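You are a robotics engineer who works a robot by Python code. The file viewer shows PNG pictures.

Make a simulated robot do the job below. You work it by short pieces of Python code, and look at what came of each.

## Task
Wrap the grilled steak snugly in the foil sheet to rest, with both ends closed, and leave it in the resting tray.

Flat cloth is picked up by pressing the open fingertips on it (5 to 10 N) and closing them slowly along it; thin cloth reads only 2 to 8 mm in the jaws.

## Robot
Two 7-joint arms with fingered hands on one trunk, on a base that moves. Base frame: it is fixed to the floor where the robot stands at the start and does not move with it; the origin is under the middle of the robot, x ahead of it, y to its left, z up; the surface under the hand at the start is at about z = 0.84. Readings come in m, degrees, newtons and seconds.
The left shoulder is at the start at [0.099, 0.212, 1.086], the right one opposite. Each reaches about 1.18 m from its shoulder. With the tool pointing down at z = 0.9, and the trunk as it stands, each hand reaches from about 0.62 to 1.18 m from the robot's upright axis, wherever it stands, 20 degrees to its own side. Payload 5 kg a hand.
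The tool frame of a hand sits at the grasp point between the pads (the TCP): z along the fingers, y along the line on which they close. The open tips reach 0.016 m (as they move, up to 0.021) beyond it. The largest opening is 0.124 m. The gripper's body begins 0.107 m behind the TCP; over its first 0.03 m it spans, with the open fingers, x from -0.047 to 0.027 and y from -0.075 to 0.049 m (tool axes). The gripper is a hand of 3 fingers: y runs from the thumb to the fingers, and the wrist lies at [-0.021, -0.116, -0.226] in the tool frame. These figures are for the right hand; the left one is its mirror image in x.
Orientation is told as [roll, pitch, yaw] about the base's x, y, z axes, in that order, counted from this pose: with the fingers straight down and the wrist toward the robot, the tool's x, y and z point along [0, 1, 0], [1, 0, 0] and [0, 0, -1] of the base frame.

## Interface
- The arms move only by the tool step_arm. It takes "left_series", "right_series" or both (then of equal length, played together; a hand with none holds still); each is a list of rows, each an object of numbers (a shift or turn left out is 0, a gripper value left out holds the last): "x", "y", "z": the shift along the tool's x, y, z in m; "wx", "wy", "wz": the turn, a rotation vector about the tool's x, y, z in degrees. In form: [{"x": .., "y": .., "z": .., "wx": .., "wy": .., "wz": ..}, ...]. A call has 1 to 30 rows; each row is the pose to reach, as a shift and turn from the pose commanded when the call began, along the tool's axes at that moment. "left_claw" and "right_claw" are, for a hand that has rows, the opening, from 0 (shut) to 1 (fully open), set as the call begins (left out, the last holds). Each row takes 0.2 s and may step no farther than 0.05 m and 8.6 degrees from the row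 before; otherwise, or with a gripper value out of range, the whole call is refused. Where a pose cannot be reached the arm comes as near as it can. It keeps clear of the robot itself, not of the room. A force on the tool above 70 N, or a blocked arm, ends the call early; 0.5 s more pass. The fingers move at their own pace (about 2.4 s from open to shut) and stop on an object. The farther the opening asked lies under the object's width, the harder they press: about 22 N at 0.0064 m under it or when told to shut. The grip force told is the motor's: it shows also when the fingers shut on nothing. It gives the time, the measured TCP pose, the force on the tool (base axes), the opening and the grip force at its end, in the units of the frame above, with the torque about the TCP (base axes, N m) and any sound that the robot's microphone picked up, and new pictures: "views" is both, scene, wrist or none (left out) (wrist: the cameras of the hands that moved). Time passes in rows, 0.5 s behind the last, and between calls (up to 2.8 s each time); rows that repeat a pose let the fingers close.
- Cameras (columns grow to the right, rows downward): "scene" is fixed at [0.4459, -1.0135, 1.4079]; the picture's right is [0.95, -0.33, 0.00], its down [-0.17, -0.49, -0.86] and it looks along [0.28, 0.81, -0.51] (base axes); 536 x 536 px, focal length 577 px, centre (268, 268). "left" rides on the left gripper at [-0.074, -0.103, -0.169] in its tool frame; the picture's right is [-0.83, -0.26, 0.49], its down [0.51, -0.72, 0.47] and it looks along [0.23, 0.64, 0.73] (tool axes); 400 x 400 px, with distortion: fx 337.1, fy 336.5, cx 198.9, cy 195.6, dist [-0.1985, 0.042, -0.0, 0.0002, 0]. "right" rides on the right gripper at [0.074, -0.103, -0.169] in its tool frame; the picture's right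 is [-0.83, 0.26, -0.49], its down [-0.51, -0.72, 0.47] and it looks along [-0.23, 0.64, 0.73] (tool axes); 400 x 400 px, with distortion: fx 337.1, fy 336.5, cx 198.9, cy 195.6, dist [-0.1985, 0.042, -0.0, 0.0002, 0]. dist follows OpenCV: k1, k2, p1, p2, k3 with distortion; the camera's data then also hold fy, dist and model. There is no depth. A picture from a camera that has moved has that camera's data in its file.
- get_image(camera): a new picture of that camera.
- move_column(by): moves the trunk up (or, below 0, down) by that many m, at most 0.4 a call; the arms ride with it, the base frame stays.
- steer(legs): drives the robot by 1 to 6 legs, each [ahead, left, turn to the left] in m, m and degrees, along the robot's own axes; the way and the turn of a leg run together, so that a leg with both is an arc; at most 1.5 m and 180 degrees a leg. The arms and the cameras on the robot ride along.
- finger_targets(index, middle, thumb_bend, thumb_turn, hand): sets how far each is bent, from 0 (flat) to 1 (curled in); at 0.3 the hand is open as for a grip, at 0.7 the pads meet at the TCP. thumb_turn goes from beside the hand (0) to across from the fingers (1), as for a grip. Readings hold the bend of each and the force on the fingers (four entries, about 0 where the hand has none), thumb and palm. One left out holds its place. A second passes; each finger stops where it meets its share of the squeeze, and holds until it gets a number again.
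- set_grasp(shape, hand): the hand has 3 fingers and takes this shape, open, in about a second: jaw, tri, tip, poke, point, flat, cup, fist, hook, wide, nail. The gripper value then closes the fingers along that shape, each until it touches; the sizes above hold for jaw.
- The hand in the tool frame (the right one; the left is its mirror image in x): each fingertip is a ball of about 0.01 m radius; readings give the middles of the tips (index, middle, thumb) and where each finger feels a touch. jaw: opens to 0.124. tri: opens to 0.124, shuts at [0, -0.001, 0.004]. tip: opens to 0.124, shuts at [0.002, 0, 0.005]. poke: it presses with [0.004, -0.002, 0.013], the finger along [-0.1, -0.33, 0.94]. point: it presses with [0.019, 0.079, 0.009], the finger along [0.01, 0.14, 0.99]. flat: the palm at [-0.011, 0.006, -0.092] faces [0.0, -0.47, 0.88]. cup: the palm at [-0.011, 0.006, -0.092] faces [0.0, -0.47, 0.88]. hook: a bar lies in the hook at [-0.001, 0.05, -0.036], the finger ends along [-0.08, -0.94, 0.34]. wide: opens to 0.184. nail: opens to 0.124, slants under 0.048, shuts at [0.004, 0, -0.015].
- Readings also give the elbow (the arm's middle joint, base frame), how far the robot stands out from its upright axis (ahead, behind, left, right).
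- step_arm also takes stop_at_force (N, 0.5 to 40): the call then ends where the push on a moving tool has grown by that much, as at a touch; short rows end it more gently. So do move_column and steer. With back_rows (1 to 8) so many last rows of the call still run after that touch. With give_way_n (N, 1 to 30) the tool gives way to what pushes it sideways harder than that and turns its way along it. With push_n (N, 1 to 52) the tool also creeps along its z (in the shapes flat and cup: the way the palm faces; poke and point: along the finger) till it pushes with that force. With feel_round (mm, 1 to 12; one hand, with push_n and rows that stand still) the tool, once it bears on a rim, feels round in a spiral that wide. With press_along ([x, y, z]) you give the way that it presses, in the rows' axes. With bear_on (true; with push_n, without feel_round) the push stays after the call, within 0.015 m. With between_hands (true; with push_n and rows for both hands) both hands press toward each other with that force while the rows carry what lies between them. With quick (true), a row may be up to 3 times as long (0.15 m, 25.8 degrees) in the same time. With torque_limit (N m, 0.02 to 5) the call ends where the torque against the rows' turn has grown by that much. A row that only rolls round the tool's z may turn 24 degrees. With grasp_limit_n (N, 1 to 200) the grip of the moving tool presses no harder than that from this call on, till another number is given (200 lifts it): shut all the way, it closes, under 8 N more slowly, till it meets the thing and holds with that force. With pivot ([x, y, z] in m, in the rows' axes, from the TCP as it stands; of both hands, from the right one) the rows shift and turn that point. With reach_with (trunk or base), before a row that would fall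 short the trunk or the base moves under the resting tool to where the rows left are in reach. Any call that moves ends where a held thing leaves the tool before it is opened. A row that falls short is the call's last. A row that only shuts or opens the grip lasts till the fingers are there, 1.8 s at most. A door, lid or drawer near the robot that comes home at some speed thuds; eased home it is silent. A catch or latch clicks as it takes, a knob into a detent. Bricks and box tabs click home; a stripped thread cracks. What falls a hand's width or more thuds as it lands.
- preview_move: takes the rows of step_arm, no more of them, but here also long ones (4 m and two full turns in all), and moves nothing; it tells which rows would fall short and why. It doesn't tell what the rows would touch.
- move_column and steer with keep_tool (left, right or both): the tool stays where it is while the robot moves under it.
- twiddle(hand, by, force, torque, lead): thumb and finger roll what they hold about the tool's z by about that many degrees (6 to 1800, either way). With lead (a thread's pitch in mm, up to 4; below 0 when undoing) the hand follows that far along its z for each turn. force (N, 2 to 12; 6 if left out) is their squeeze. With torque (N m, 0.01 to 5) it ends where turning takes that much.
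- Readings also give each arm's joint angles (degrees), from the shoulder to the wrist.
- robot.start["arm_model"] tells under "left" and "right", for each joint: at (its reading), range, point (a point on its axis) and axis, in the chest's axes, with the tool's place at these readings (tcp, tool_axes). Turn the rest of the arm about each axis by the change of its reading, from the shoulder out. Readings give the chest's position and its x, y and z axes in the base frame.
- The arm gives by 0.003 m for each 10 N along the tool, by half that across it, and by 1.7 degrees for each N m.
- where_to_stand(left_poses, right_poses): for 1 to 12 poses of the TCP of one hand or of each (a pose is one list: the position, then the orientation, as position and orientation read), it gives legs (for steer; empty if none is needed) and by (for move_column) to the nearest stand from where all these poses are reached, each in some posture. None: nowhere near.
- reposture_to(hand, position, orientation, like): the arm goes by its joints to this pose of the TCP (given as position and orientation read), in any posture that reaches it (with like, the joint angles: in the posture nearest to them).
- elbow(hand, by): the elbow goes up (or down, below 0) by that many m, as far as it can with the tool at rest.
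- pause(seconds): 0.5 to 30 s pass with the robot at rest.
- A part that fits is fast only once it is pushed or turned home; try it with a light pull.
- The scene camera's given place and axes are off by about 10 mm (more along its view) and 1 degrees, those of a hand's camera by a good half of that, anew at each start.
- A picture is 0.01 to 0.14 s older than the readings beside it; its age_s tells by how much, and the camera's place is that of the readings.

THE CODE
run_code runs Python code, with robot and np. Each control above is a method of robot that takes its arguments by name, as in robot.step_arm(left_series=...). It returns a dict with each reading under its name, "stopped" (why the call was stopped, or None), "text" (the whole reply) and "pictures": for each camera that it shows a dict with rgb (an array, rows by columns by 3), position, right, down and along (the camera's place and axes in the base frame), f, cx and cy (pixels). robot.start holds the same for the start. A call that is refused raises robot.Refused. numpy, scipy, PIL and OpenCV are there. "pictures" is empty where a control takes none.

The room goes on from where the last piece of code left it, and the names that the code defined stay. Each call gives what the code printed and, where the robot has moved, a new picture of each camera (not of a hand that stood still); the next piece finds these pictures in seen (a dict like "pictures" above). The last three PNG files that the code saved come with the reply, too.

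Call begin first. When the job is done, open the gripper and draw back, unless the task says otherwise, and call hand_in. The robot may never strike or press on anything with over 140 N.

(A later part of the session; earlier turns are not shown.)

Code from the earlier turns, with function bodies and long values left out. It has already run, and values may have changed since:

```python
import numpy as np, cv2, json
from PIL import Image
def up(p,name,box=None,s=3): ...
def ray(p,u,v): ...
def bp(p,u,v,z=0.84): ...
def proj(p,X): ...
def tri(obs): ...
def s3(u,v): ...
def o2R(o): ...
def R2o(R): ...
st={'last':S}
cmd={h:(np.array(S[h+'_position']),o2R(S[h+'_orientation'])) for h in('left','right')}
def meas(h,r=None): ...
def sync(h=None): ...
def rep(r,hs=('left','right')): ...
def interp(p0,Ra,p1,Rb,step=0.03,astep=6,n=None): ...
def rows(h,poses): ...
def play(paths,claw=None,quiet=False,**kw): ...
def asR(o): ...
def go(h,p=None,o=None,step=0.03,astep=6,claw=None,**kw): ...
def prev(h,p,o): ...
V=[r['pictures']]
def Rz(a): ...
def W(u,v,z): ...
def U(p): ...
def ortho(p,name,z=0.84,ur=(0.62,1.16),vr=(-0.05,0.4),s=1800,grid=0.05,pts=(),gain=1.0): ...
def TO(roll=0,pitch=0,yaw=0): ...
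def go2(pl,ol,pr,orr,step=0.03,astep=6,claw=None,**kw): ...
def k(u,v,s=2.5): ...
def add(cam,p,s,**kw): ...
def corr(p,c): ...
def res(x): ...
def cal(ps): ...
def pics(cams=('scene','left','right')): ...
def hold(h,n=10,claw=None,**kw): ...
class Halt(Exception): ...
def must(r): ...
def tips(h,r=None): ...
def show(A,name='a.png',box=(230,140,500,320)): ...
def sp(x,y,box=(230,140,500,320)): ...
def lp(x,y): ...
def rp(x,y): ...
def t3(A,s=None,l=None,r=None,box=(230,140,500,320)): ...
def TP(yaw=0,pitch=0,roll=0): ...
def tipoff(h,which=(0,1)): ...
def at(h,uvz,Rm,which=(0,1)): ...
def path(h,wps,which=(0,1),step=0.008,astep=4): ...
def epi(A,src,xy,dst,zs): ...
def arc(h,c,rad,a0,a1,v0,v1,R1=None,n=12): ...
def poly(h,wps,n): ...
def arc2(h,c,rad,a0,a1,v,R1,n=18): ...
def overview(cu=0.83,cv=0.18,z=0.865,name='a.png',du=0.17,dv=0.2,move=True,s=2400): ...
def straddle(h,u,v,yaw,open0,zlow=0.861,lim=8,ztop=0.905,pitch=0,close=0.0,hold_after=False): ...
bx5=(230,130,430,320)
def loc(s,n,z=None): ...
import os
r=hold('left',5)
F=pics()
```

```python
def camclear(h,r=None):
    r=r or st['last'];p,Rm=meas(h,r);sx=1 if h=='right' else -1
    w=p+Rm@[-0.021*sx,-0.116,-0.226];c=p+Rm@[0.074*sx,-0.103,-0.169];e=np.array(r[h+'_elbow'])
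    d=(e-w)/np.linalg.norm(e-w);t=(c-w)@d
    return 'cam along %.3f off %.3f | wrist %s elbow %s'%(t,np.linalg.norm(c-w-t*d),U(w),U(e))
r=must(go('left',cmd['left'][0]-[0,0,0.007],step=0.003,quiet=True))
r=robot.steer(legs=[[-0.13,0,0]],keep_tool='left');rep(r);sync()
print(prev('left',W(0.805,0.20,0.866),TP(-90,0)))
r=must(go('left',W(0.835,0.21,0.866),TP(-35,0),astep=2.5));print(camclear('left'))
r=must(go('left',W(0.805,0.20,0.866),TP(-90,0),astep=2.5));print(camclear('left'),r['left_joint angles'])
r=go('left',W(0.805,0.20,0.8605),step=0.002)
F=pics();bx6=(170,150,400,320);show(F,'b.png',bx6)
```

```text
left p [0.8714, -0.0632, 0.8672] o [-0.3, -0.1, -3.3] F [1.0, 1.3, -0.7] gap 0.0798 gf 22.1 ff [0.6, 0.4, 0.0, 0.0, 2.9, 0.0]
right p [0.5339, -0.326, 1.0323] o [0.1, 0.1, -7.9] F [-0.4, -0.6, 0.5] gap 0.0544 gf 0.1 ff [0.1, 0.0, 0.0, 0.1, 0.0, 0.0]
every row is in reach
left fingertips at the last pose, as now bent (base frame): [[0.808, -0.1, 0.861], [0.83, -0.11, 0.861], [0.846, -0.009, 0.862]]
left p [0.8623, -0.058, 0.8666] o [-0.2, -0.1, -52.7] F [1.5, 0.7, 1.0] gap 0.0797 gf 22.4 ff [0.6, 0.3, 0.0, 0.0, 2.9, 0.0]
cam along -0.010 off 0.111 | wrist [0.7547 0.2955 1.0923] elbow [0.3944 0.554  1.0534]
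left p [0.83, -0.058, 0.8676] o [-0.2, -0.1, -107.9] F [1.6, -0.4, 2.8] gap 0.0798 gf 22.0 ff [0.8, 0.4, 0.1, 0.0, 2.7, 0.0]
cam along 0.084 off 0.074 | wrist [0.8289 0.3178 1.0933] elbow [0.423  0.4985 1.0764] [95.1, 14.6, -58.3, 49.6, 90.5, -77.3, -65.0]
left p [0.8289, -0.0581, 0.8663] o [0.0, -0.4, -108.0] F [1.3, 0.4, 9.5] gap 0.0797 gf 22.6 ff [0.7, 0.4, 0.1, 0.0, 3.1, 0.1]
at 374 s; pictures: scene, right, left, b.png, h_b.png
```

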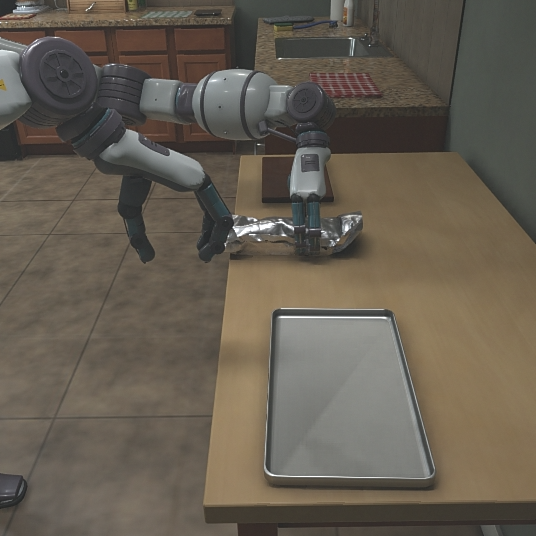

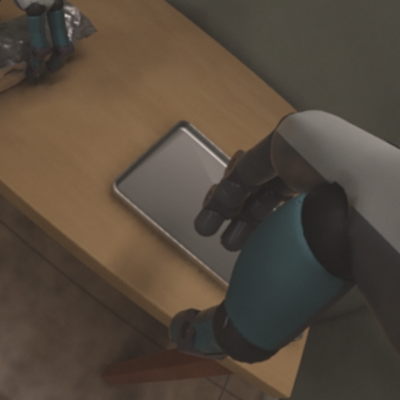

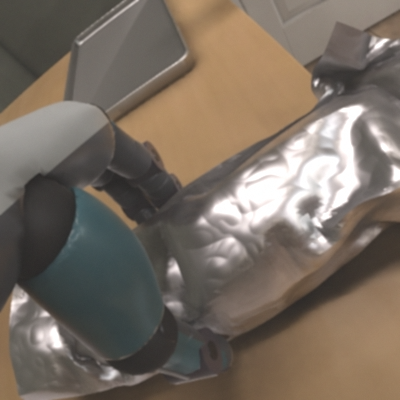

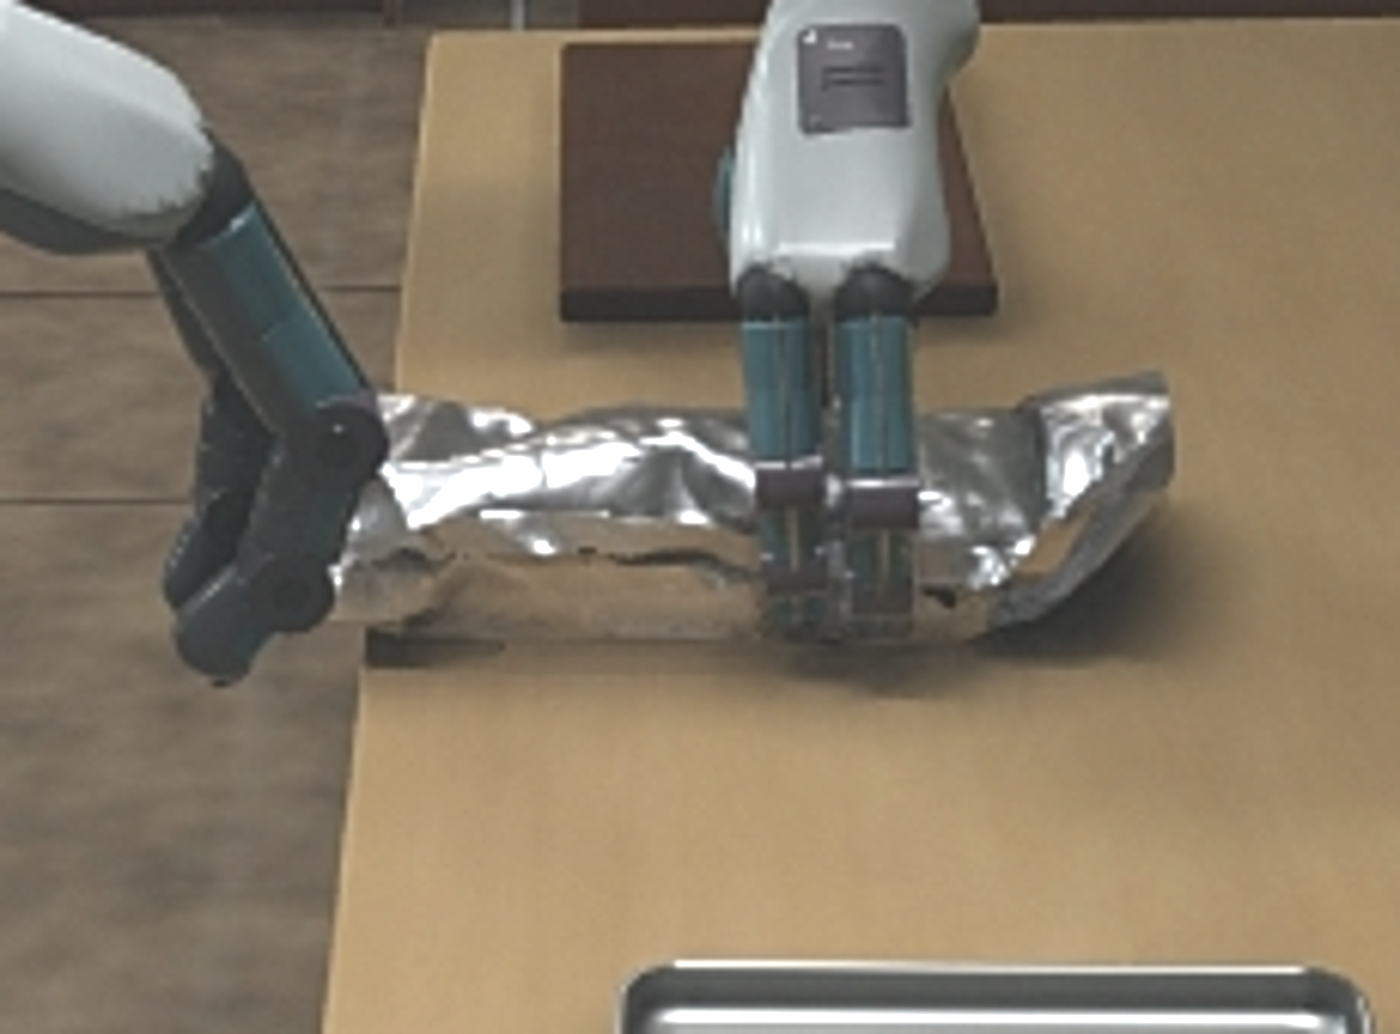

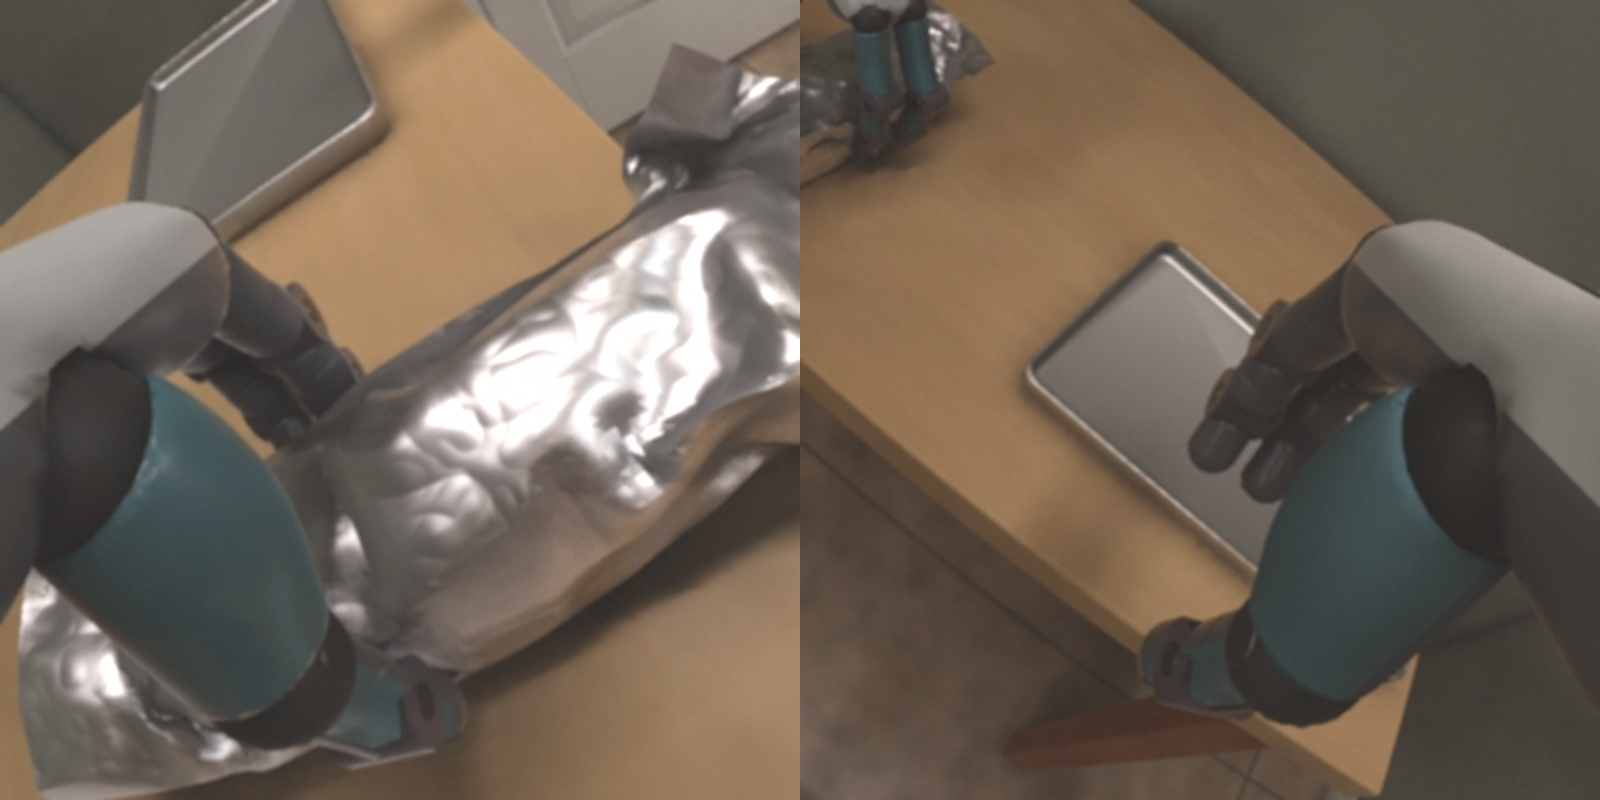

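```python
sync('left')
r=go('left',cmd['left'][0]+[0,0,0.0025],step=0.002);r=hold('left',4)
r=must(go('right',W(0.53,0.10,0.93),TP(0,-35),claw=0.6))
r=must(go('right',W(0.54,0.19,0.885),TP(0,-50)));print(camclear('right'))
F=pics();show(F,'b.png',bx6)
```

```text
left p [0.8288, -0.0582, 0.8664] o [0.0, -0.3, -108.0] F [2.3, -0.4, 6.3] gap 0.0797 gf 21.9 ff [0.8, 0.4, 0.1, 0.0, 3.0, 0.0]
left p [0.8287, -0.0581, 0.8664] o [-0.1, -0.2, -108.0] F [1.0, -1.3, 5.6] gap 0.0798 gf 22.1 ff [0.8, 0.3, 0.0, 0.1, 3.0, 0.1]
right p [0.5367, -0.0687, 0.9301] o [0.2, -35.0, -18.1] F [0.2, -0.3, 0.4] gap 0.0711 gf 0.1 ff [0.0, 0.0, 0.0, 0.0, 0.0, 0.0]
right p [0.5756, 0.0161, 0.8833] o [-0.1, -50.3, -18.1] F [0.2, 0.3, 0.2] gap 0.0712 gf 0.2 ff [0.0, 0.0, 0.0, 0.1, 0.0, 0.0]
cam along -0.089 off 0.067 | wrist [0.2944 0.173  0.9384] elbow [ 0.3649 -0.2463  1.0637]
at 380 s; pictures: scene, right, b.png, h_b.png
```

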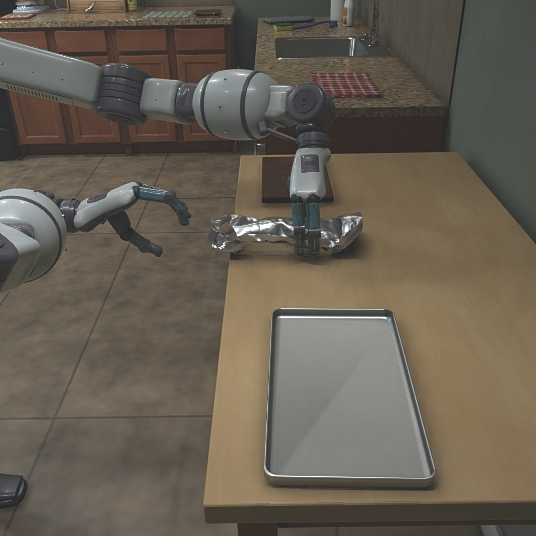

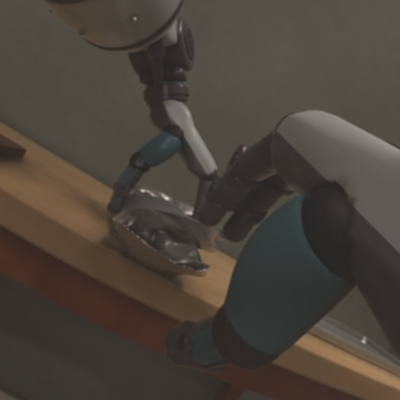

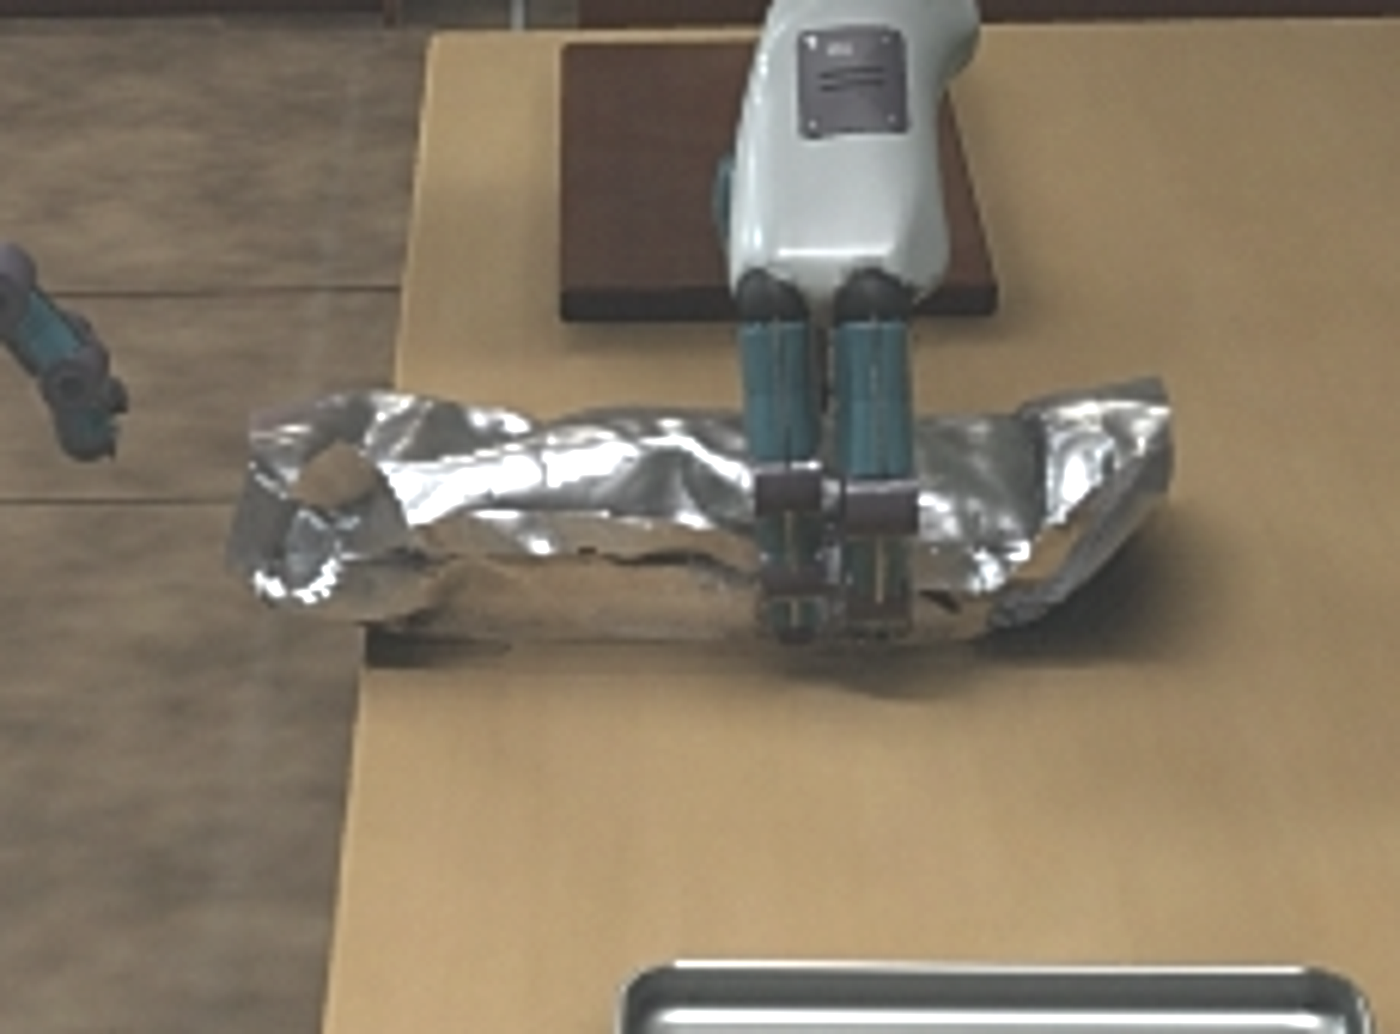

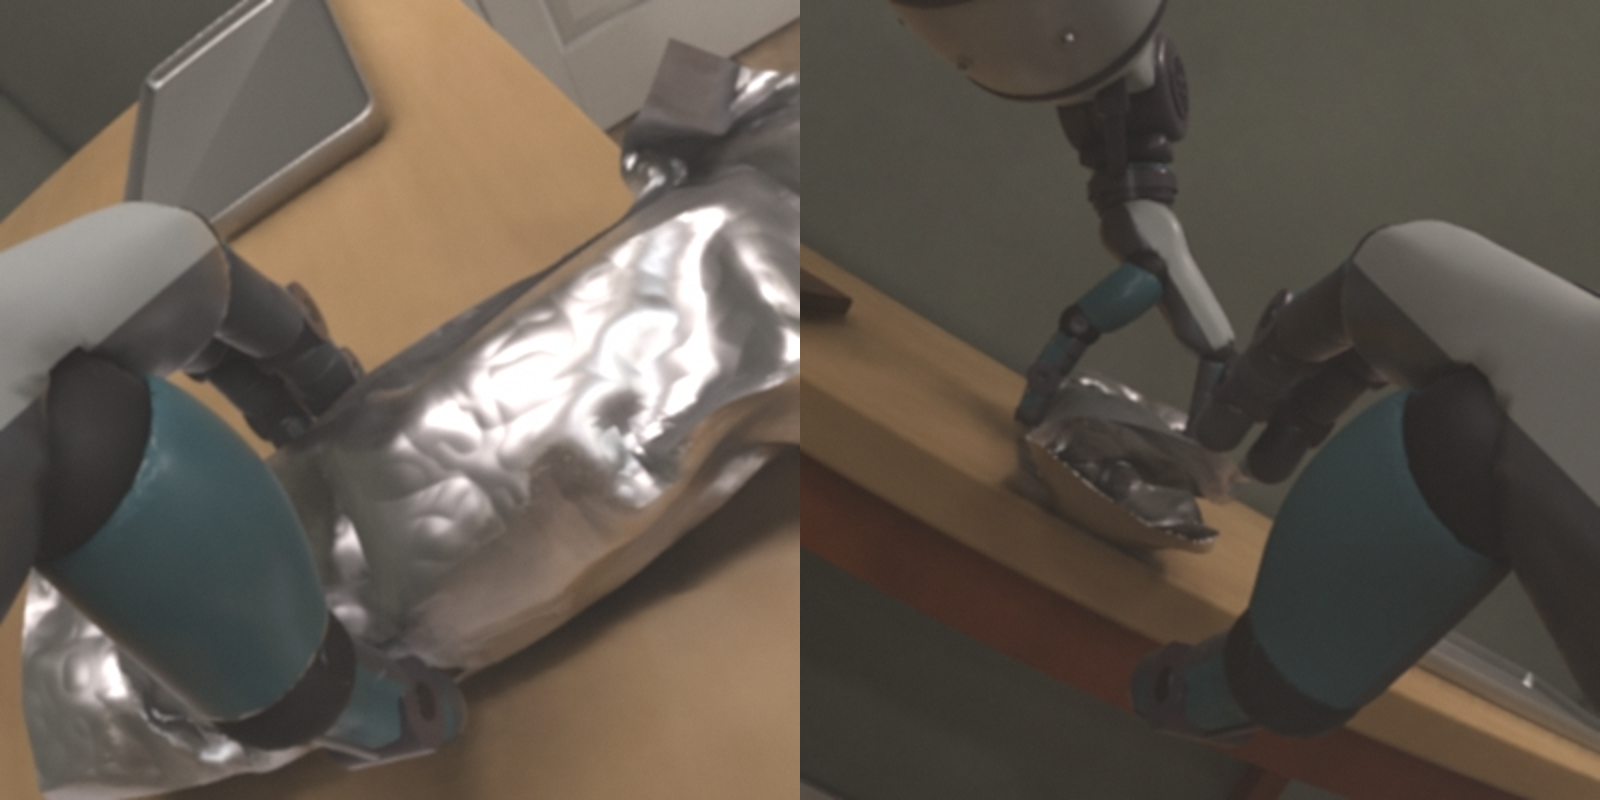

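```python
print(r['right_joint angles'])
t3(F,s=(250,420),r=(1028,435),box=bx6);t3(F,s=(228,560),r=(1218,538),box=bx6)
t3(F,s=(250,470),r=(1150,428),box=bx6)
t3(F,s=(345,440),l=(672,40),box=bx6)
up(F['right'],'c.png',(90,160,250,310),7)
def mark(A,cam,pts,name,box,s):
    im=Image.fromarray(A[cam]['rgb']).crop(box);im=np.array(im.resize((im.width*s,im.height*s),Image.BICUBIC))
    im=np.clip(im*1.4,0,255).astype(np.uint8)
    for i,p in enumerate(pts):
        q=(proj(A[cam],W(*p))[0]+.5-box[:2])*s
        cv2.circle(im,(int(q[0]),int(q[1])),4,(255,0,0),-1);cv2.putText(im,str(i),(int(q[0])+5,int(q[1])-5),0,0.6,(255,255,0),2)
    Image.fromarray(im).save(name)
pts=[(0.62,0.19,0.86),(0.62,0.19,0.89),(0.684,0.19,0.845),(0.684,0.19,0.872),(0.877,0.2,0.874)]
mark(F,'right',pts,'c.png',(90,160,250,310),7);mark(F,'scene',pts,'a.png',(190,190,380,280),7)
```

```text
[94.6, 32.4, -112.4, 127.3, -30.9, -102.6, 104.6]
[0.6188 0.2581 0.8785] [array([-0.3,  2. ]), array([ 0.3, -5.1])]
[0.618  0.163  0.8776] [array([-0.4,  1.2]), array([-0.1, -2.8])]
[0.6246 0.2089 0.8964] [array([ 0.4, -3.5]), array([-0.4,  7.8])]
[0.6579 0.1542 0.9261] [array([-0.5, -0.3]), array([-1.4,  1.4])]
at 380 s; pictures: c.png, a.png
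```

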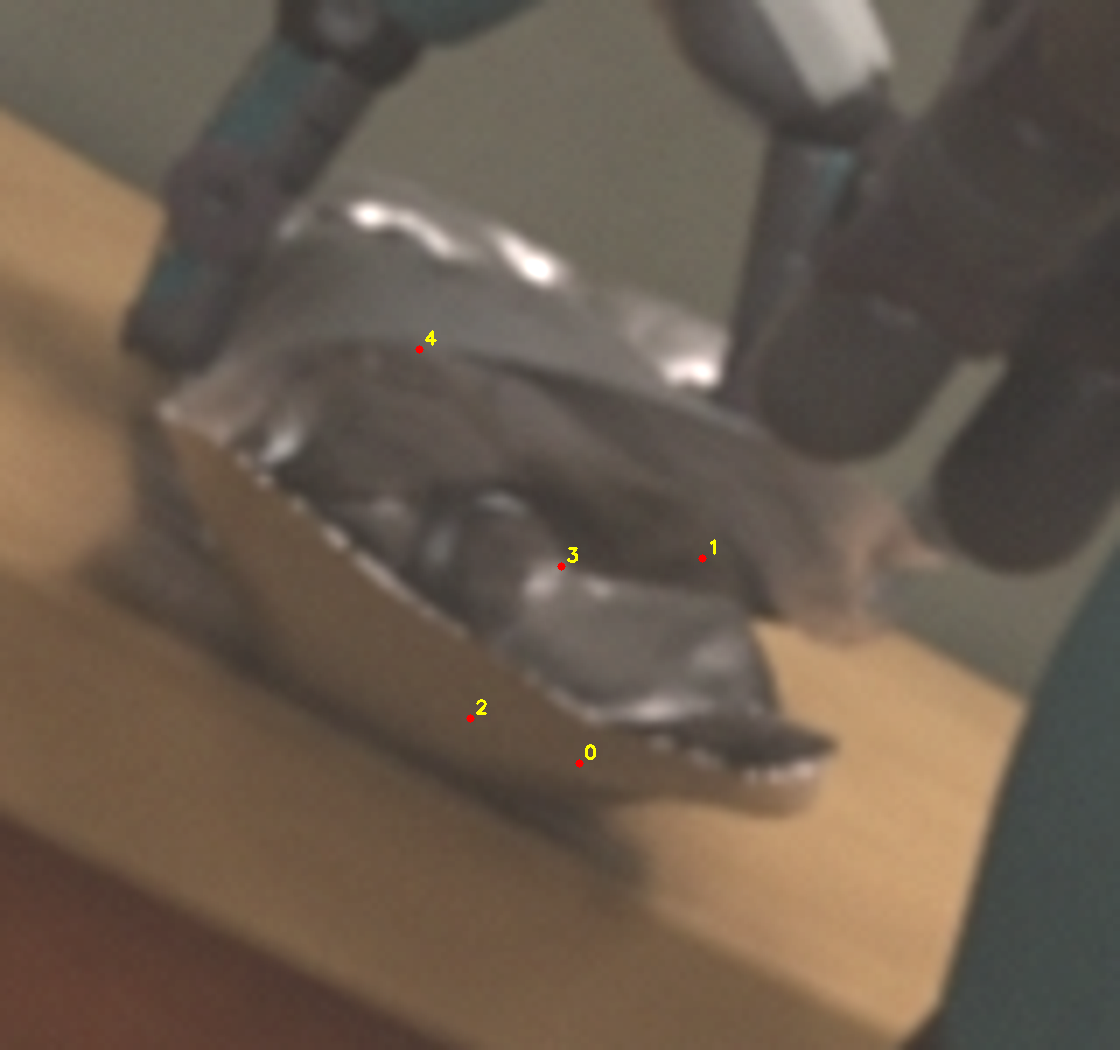

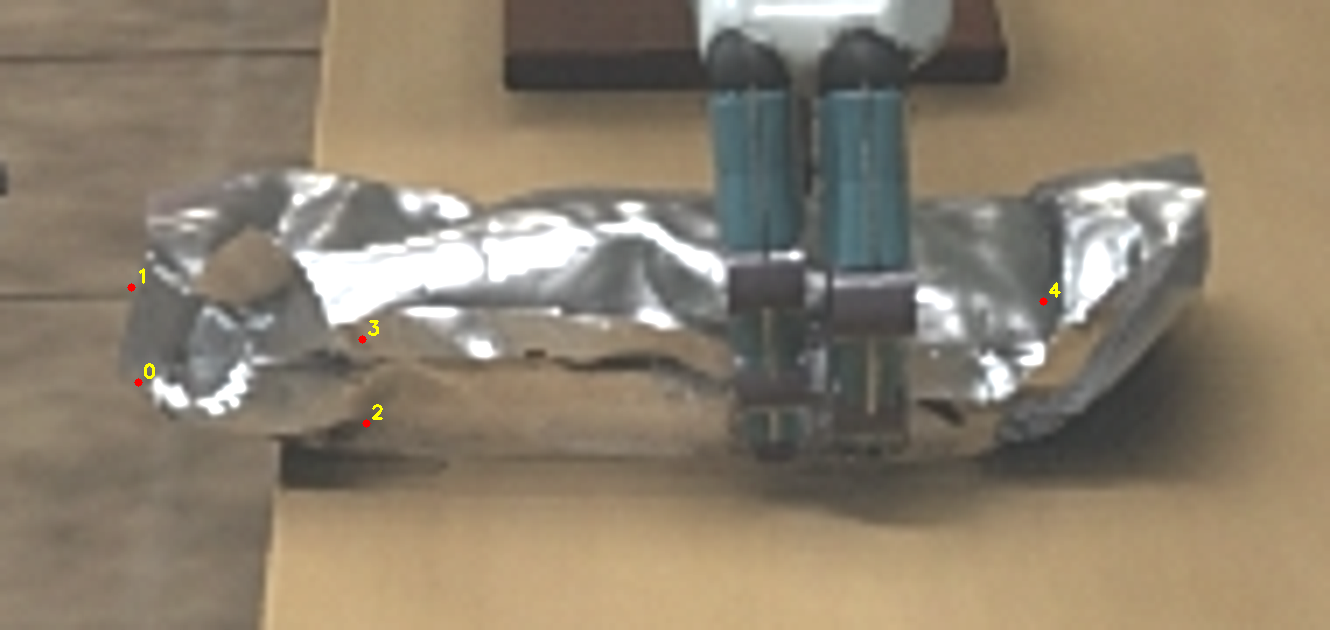

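```python
r=must(go('right',W(0.575,0.207,0.893),TP(0,-55),step=0.012,quiet=True))
r=must(play({'right':poly('right',[((0.608,0.207,0.890),None),((0.643,0.207,0.877),None)],[4,7])},stop_at_force=6))
r=hold('right',10,claw=0,grasp_limit_n=18)
F=pics();show(F,'b.png',bx6)
```

```text
right p [0.678, -0.0006, 0.8753] o [-0.3, -55.0, -17.9] F [0.0, 0.1, -0.2] gap 0.0712 gf 0.1 ff [0.0, 0.0, 0.0, 0.0, 0.0, 0.0]
right p [0.6782, -0.0009, 0.8754] o [-0.3, -55.0, -17.9] F [0.2, -1.1, 1.0] gap 0.0 gf 17.7 ff [0.0, 0.1, 0.1, 0.0, 0.0, 0.1]
at 388 s; pictures: scene, right, b.png, h_b.png
```

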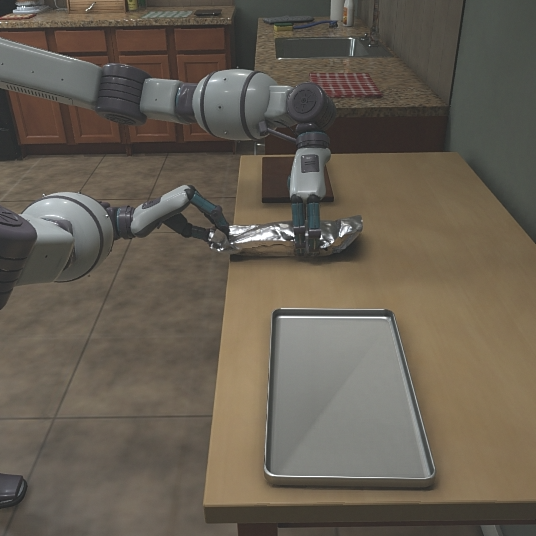

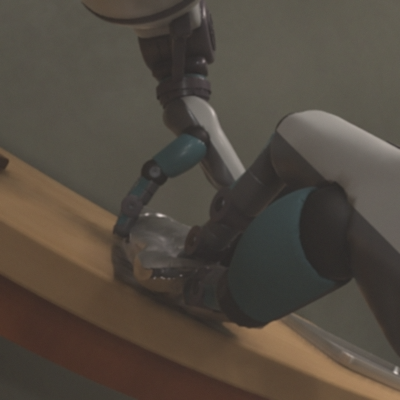

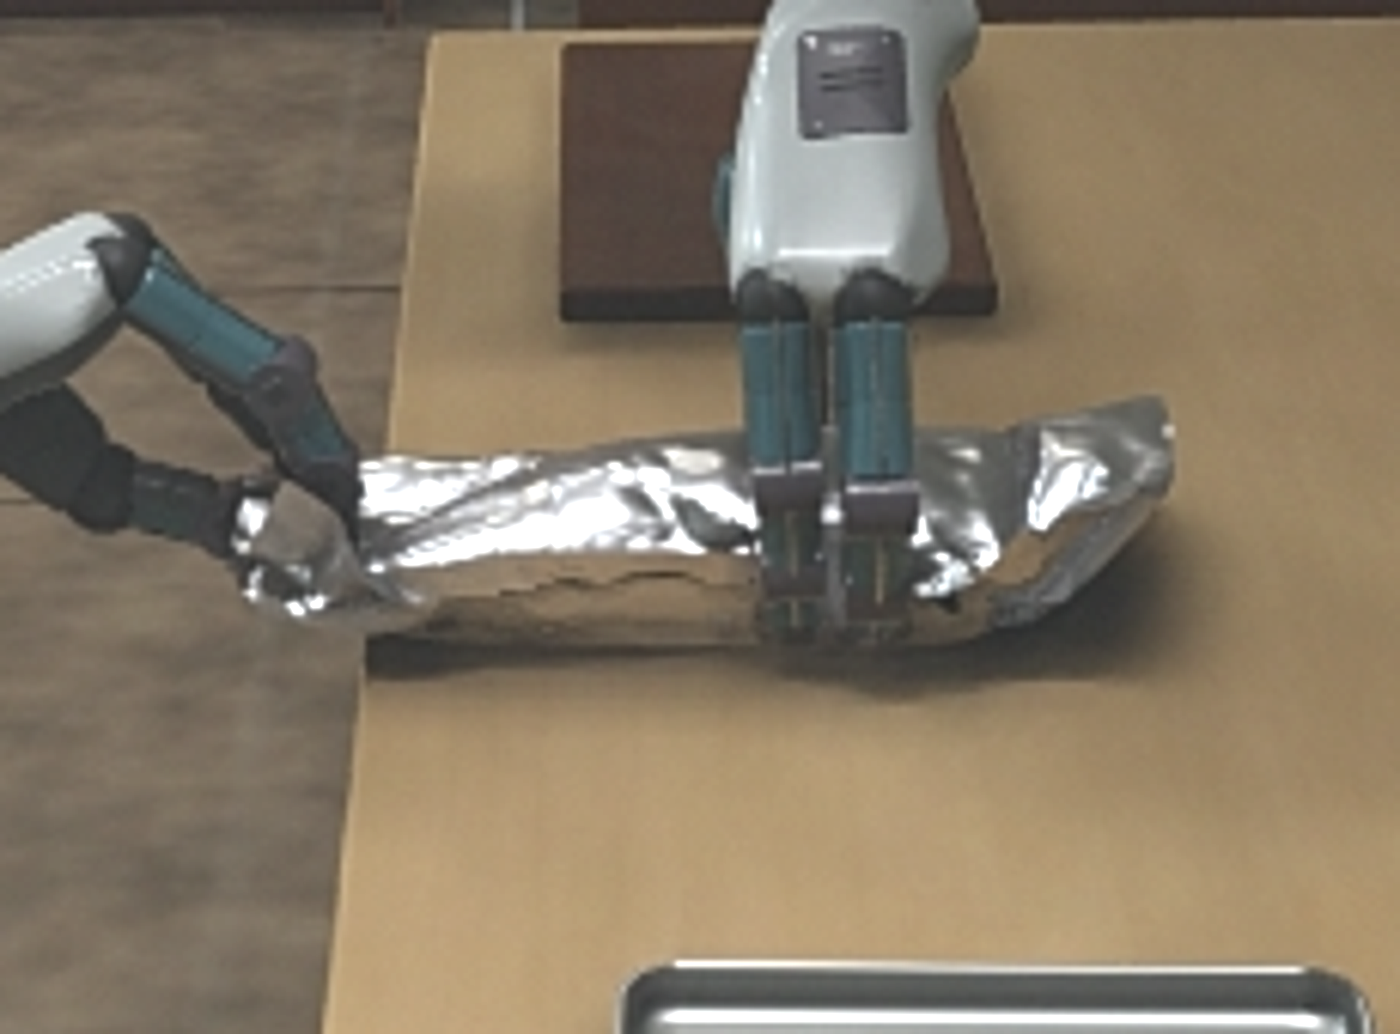

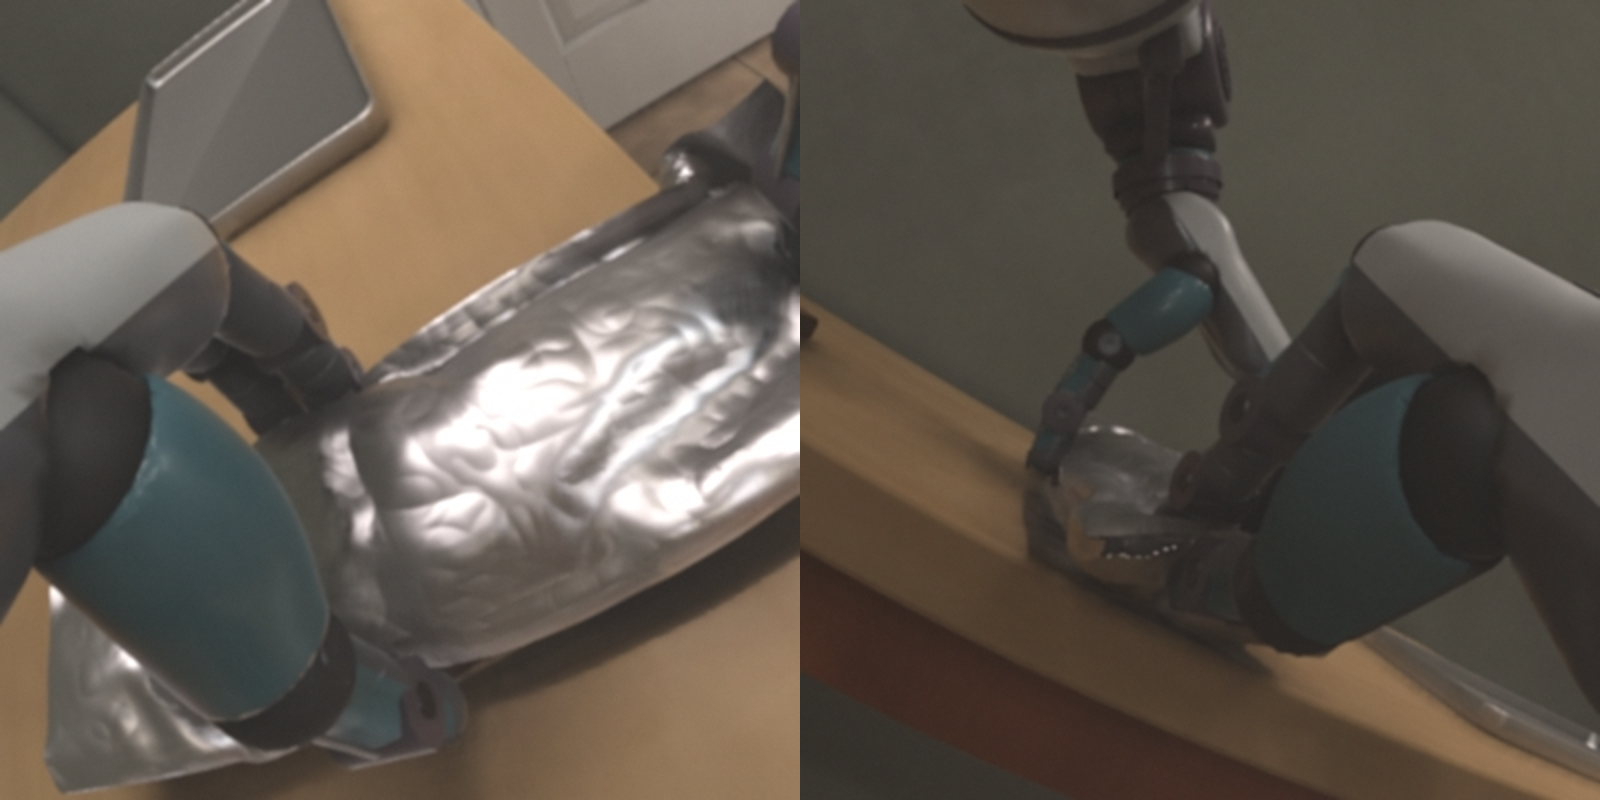

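```python
r=play({'right':poly('right',[((0.655,0.206,0.892),TP(0,-38)),((0.678,0.204,0.903),TP(0,-18)),((0.703,0.203,0.899),TP(0,-2))],[7,8,8])},stop_at_force=7)
F=pics();show(F,'b.png',bx6)
```

```text
right p [0.7209, -0.0179, 0.902] o [0.4, -8.5, -18.2] F [-2.2, -0.3, -1.9] gap 0.0 gf 18.0 ff [0.0, 0.0, 0.0, 0.0, 0.0, 0.0]
STOPPED stopped in row 21 (right hand): the force on the tool changed by as much as was asked; the commanded pose now lies on the row's line, as far along as the tool got
at 393 s; pictures: scene, right, left, b.png, h_b.png
```

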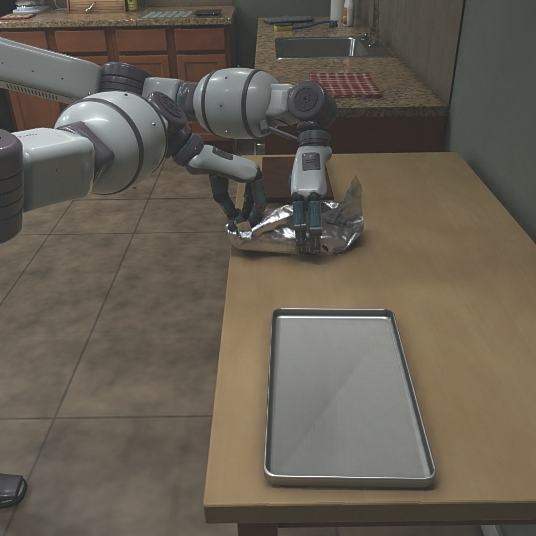

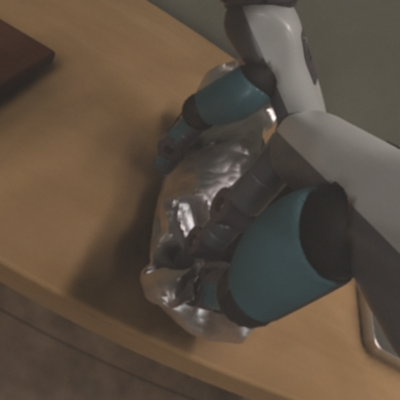

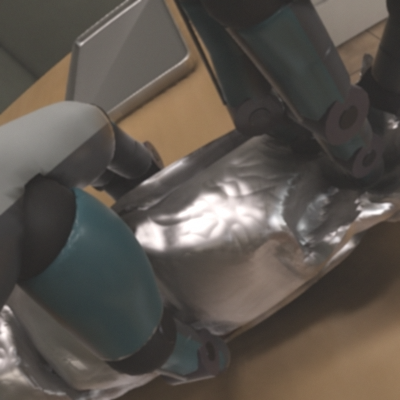

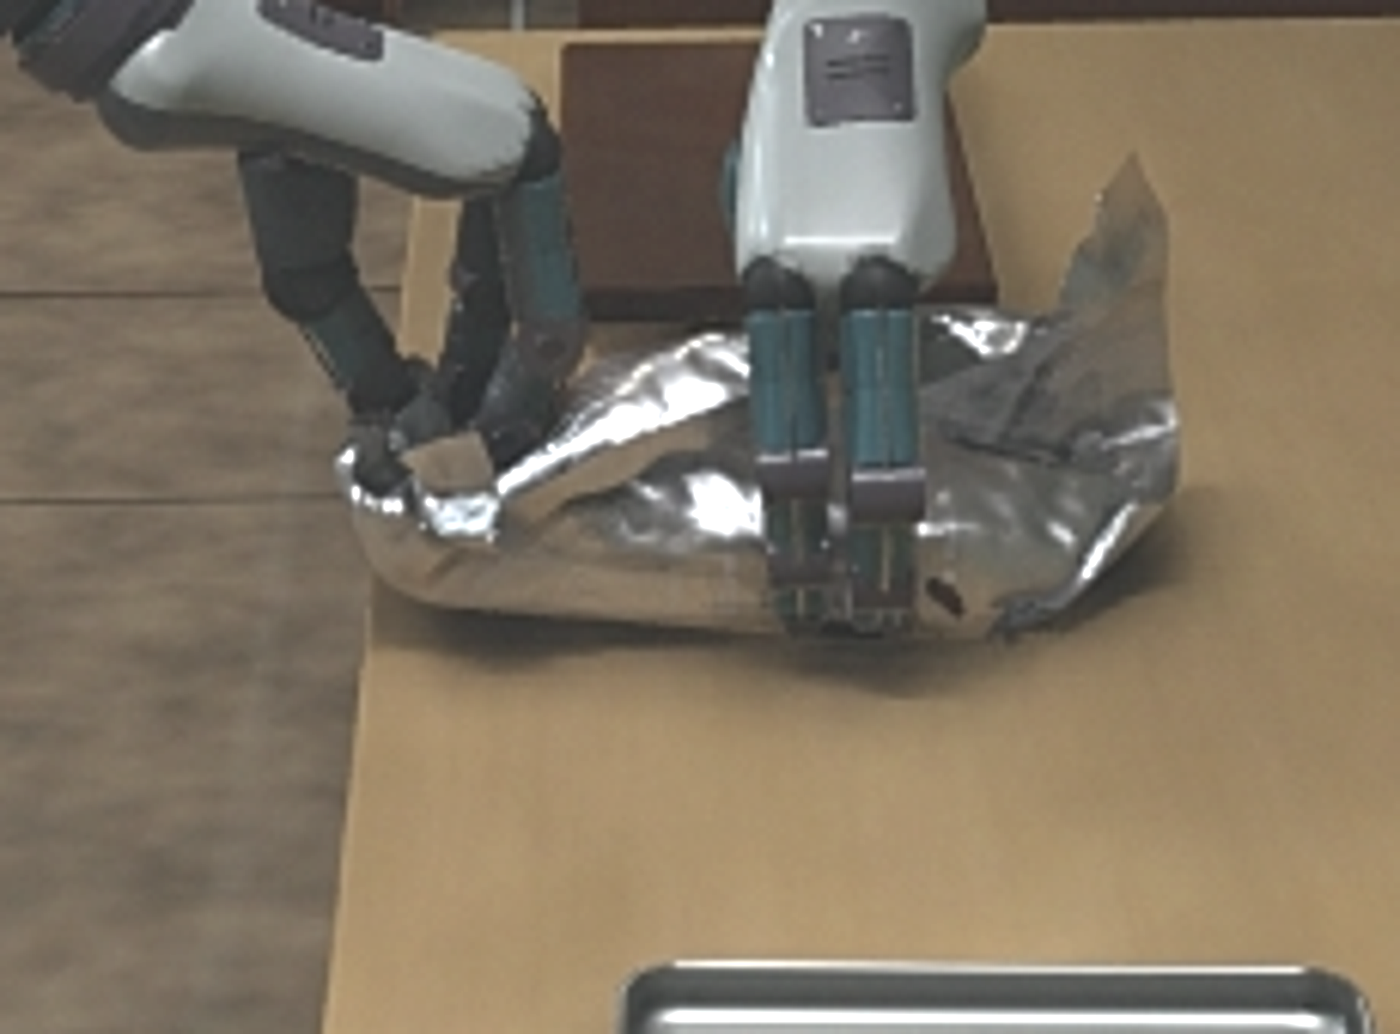

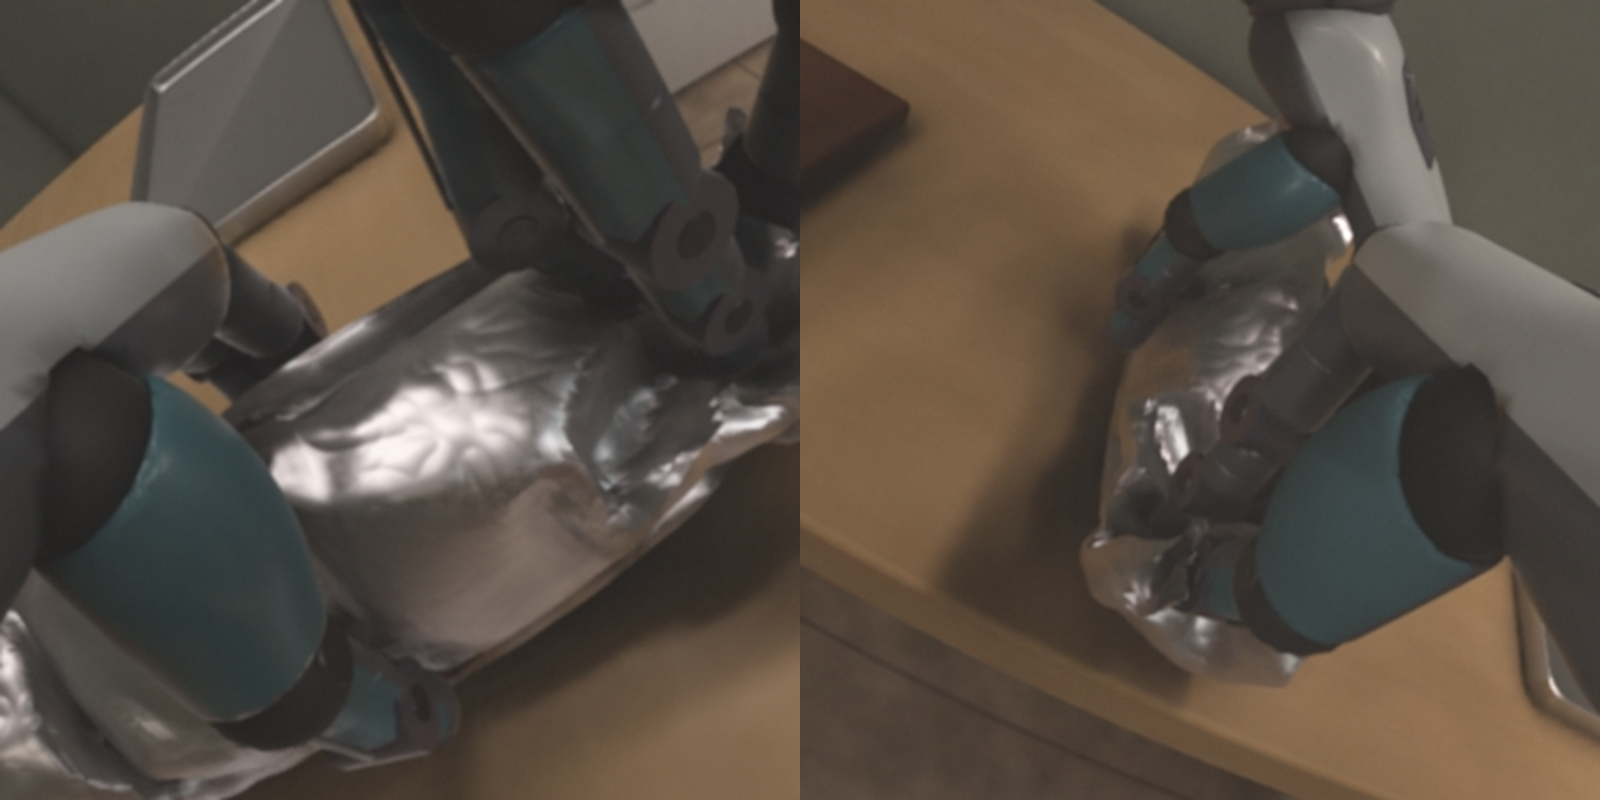

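```python
r=play({'right':poly('right',[((0.678,0.204,0.901),TP(0,-18)),((0.655,0.206,0.889),TP(0,-38)),((0.643,0.207,0.868),TP(0,-55))],[4,8,8])},stop_at_force=7)
rep(r)
F=pics();show(F,'b.png',bx6)
```

```text
right p [0.6752, -0.0009, 0.8666] o [-0.7, -54.6, -17.4] F [3.0, -0.8, 0.8] gap 0.0 gf 17.9 ff [0.0, 0.0, 0.0, 0.0, 0.0, 0.0]
left p [0.8311, -0.0583, 0.8674] o [0.0, -0.1, -108.1] F [-2.5, 0.7, -2.8] gap 0.0784 gf 22.7 ff [0.6, 0.5, 0.0, 0.1, 2.8, 0.1]
right p [0.6752, -0.0009, 0.8666] o [-0.7, -54.6, -17.4] F [3.0, -0.8, 0.8] gap 0.0 gf 17.9 ff [0.0, 0.0, 0.0, 0.0, 0.0, 0.0]
at 398 s; pictures: scene, right, b.png, h_b.png
```

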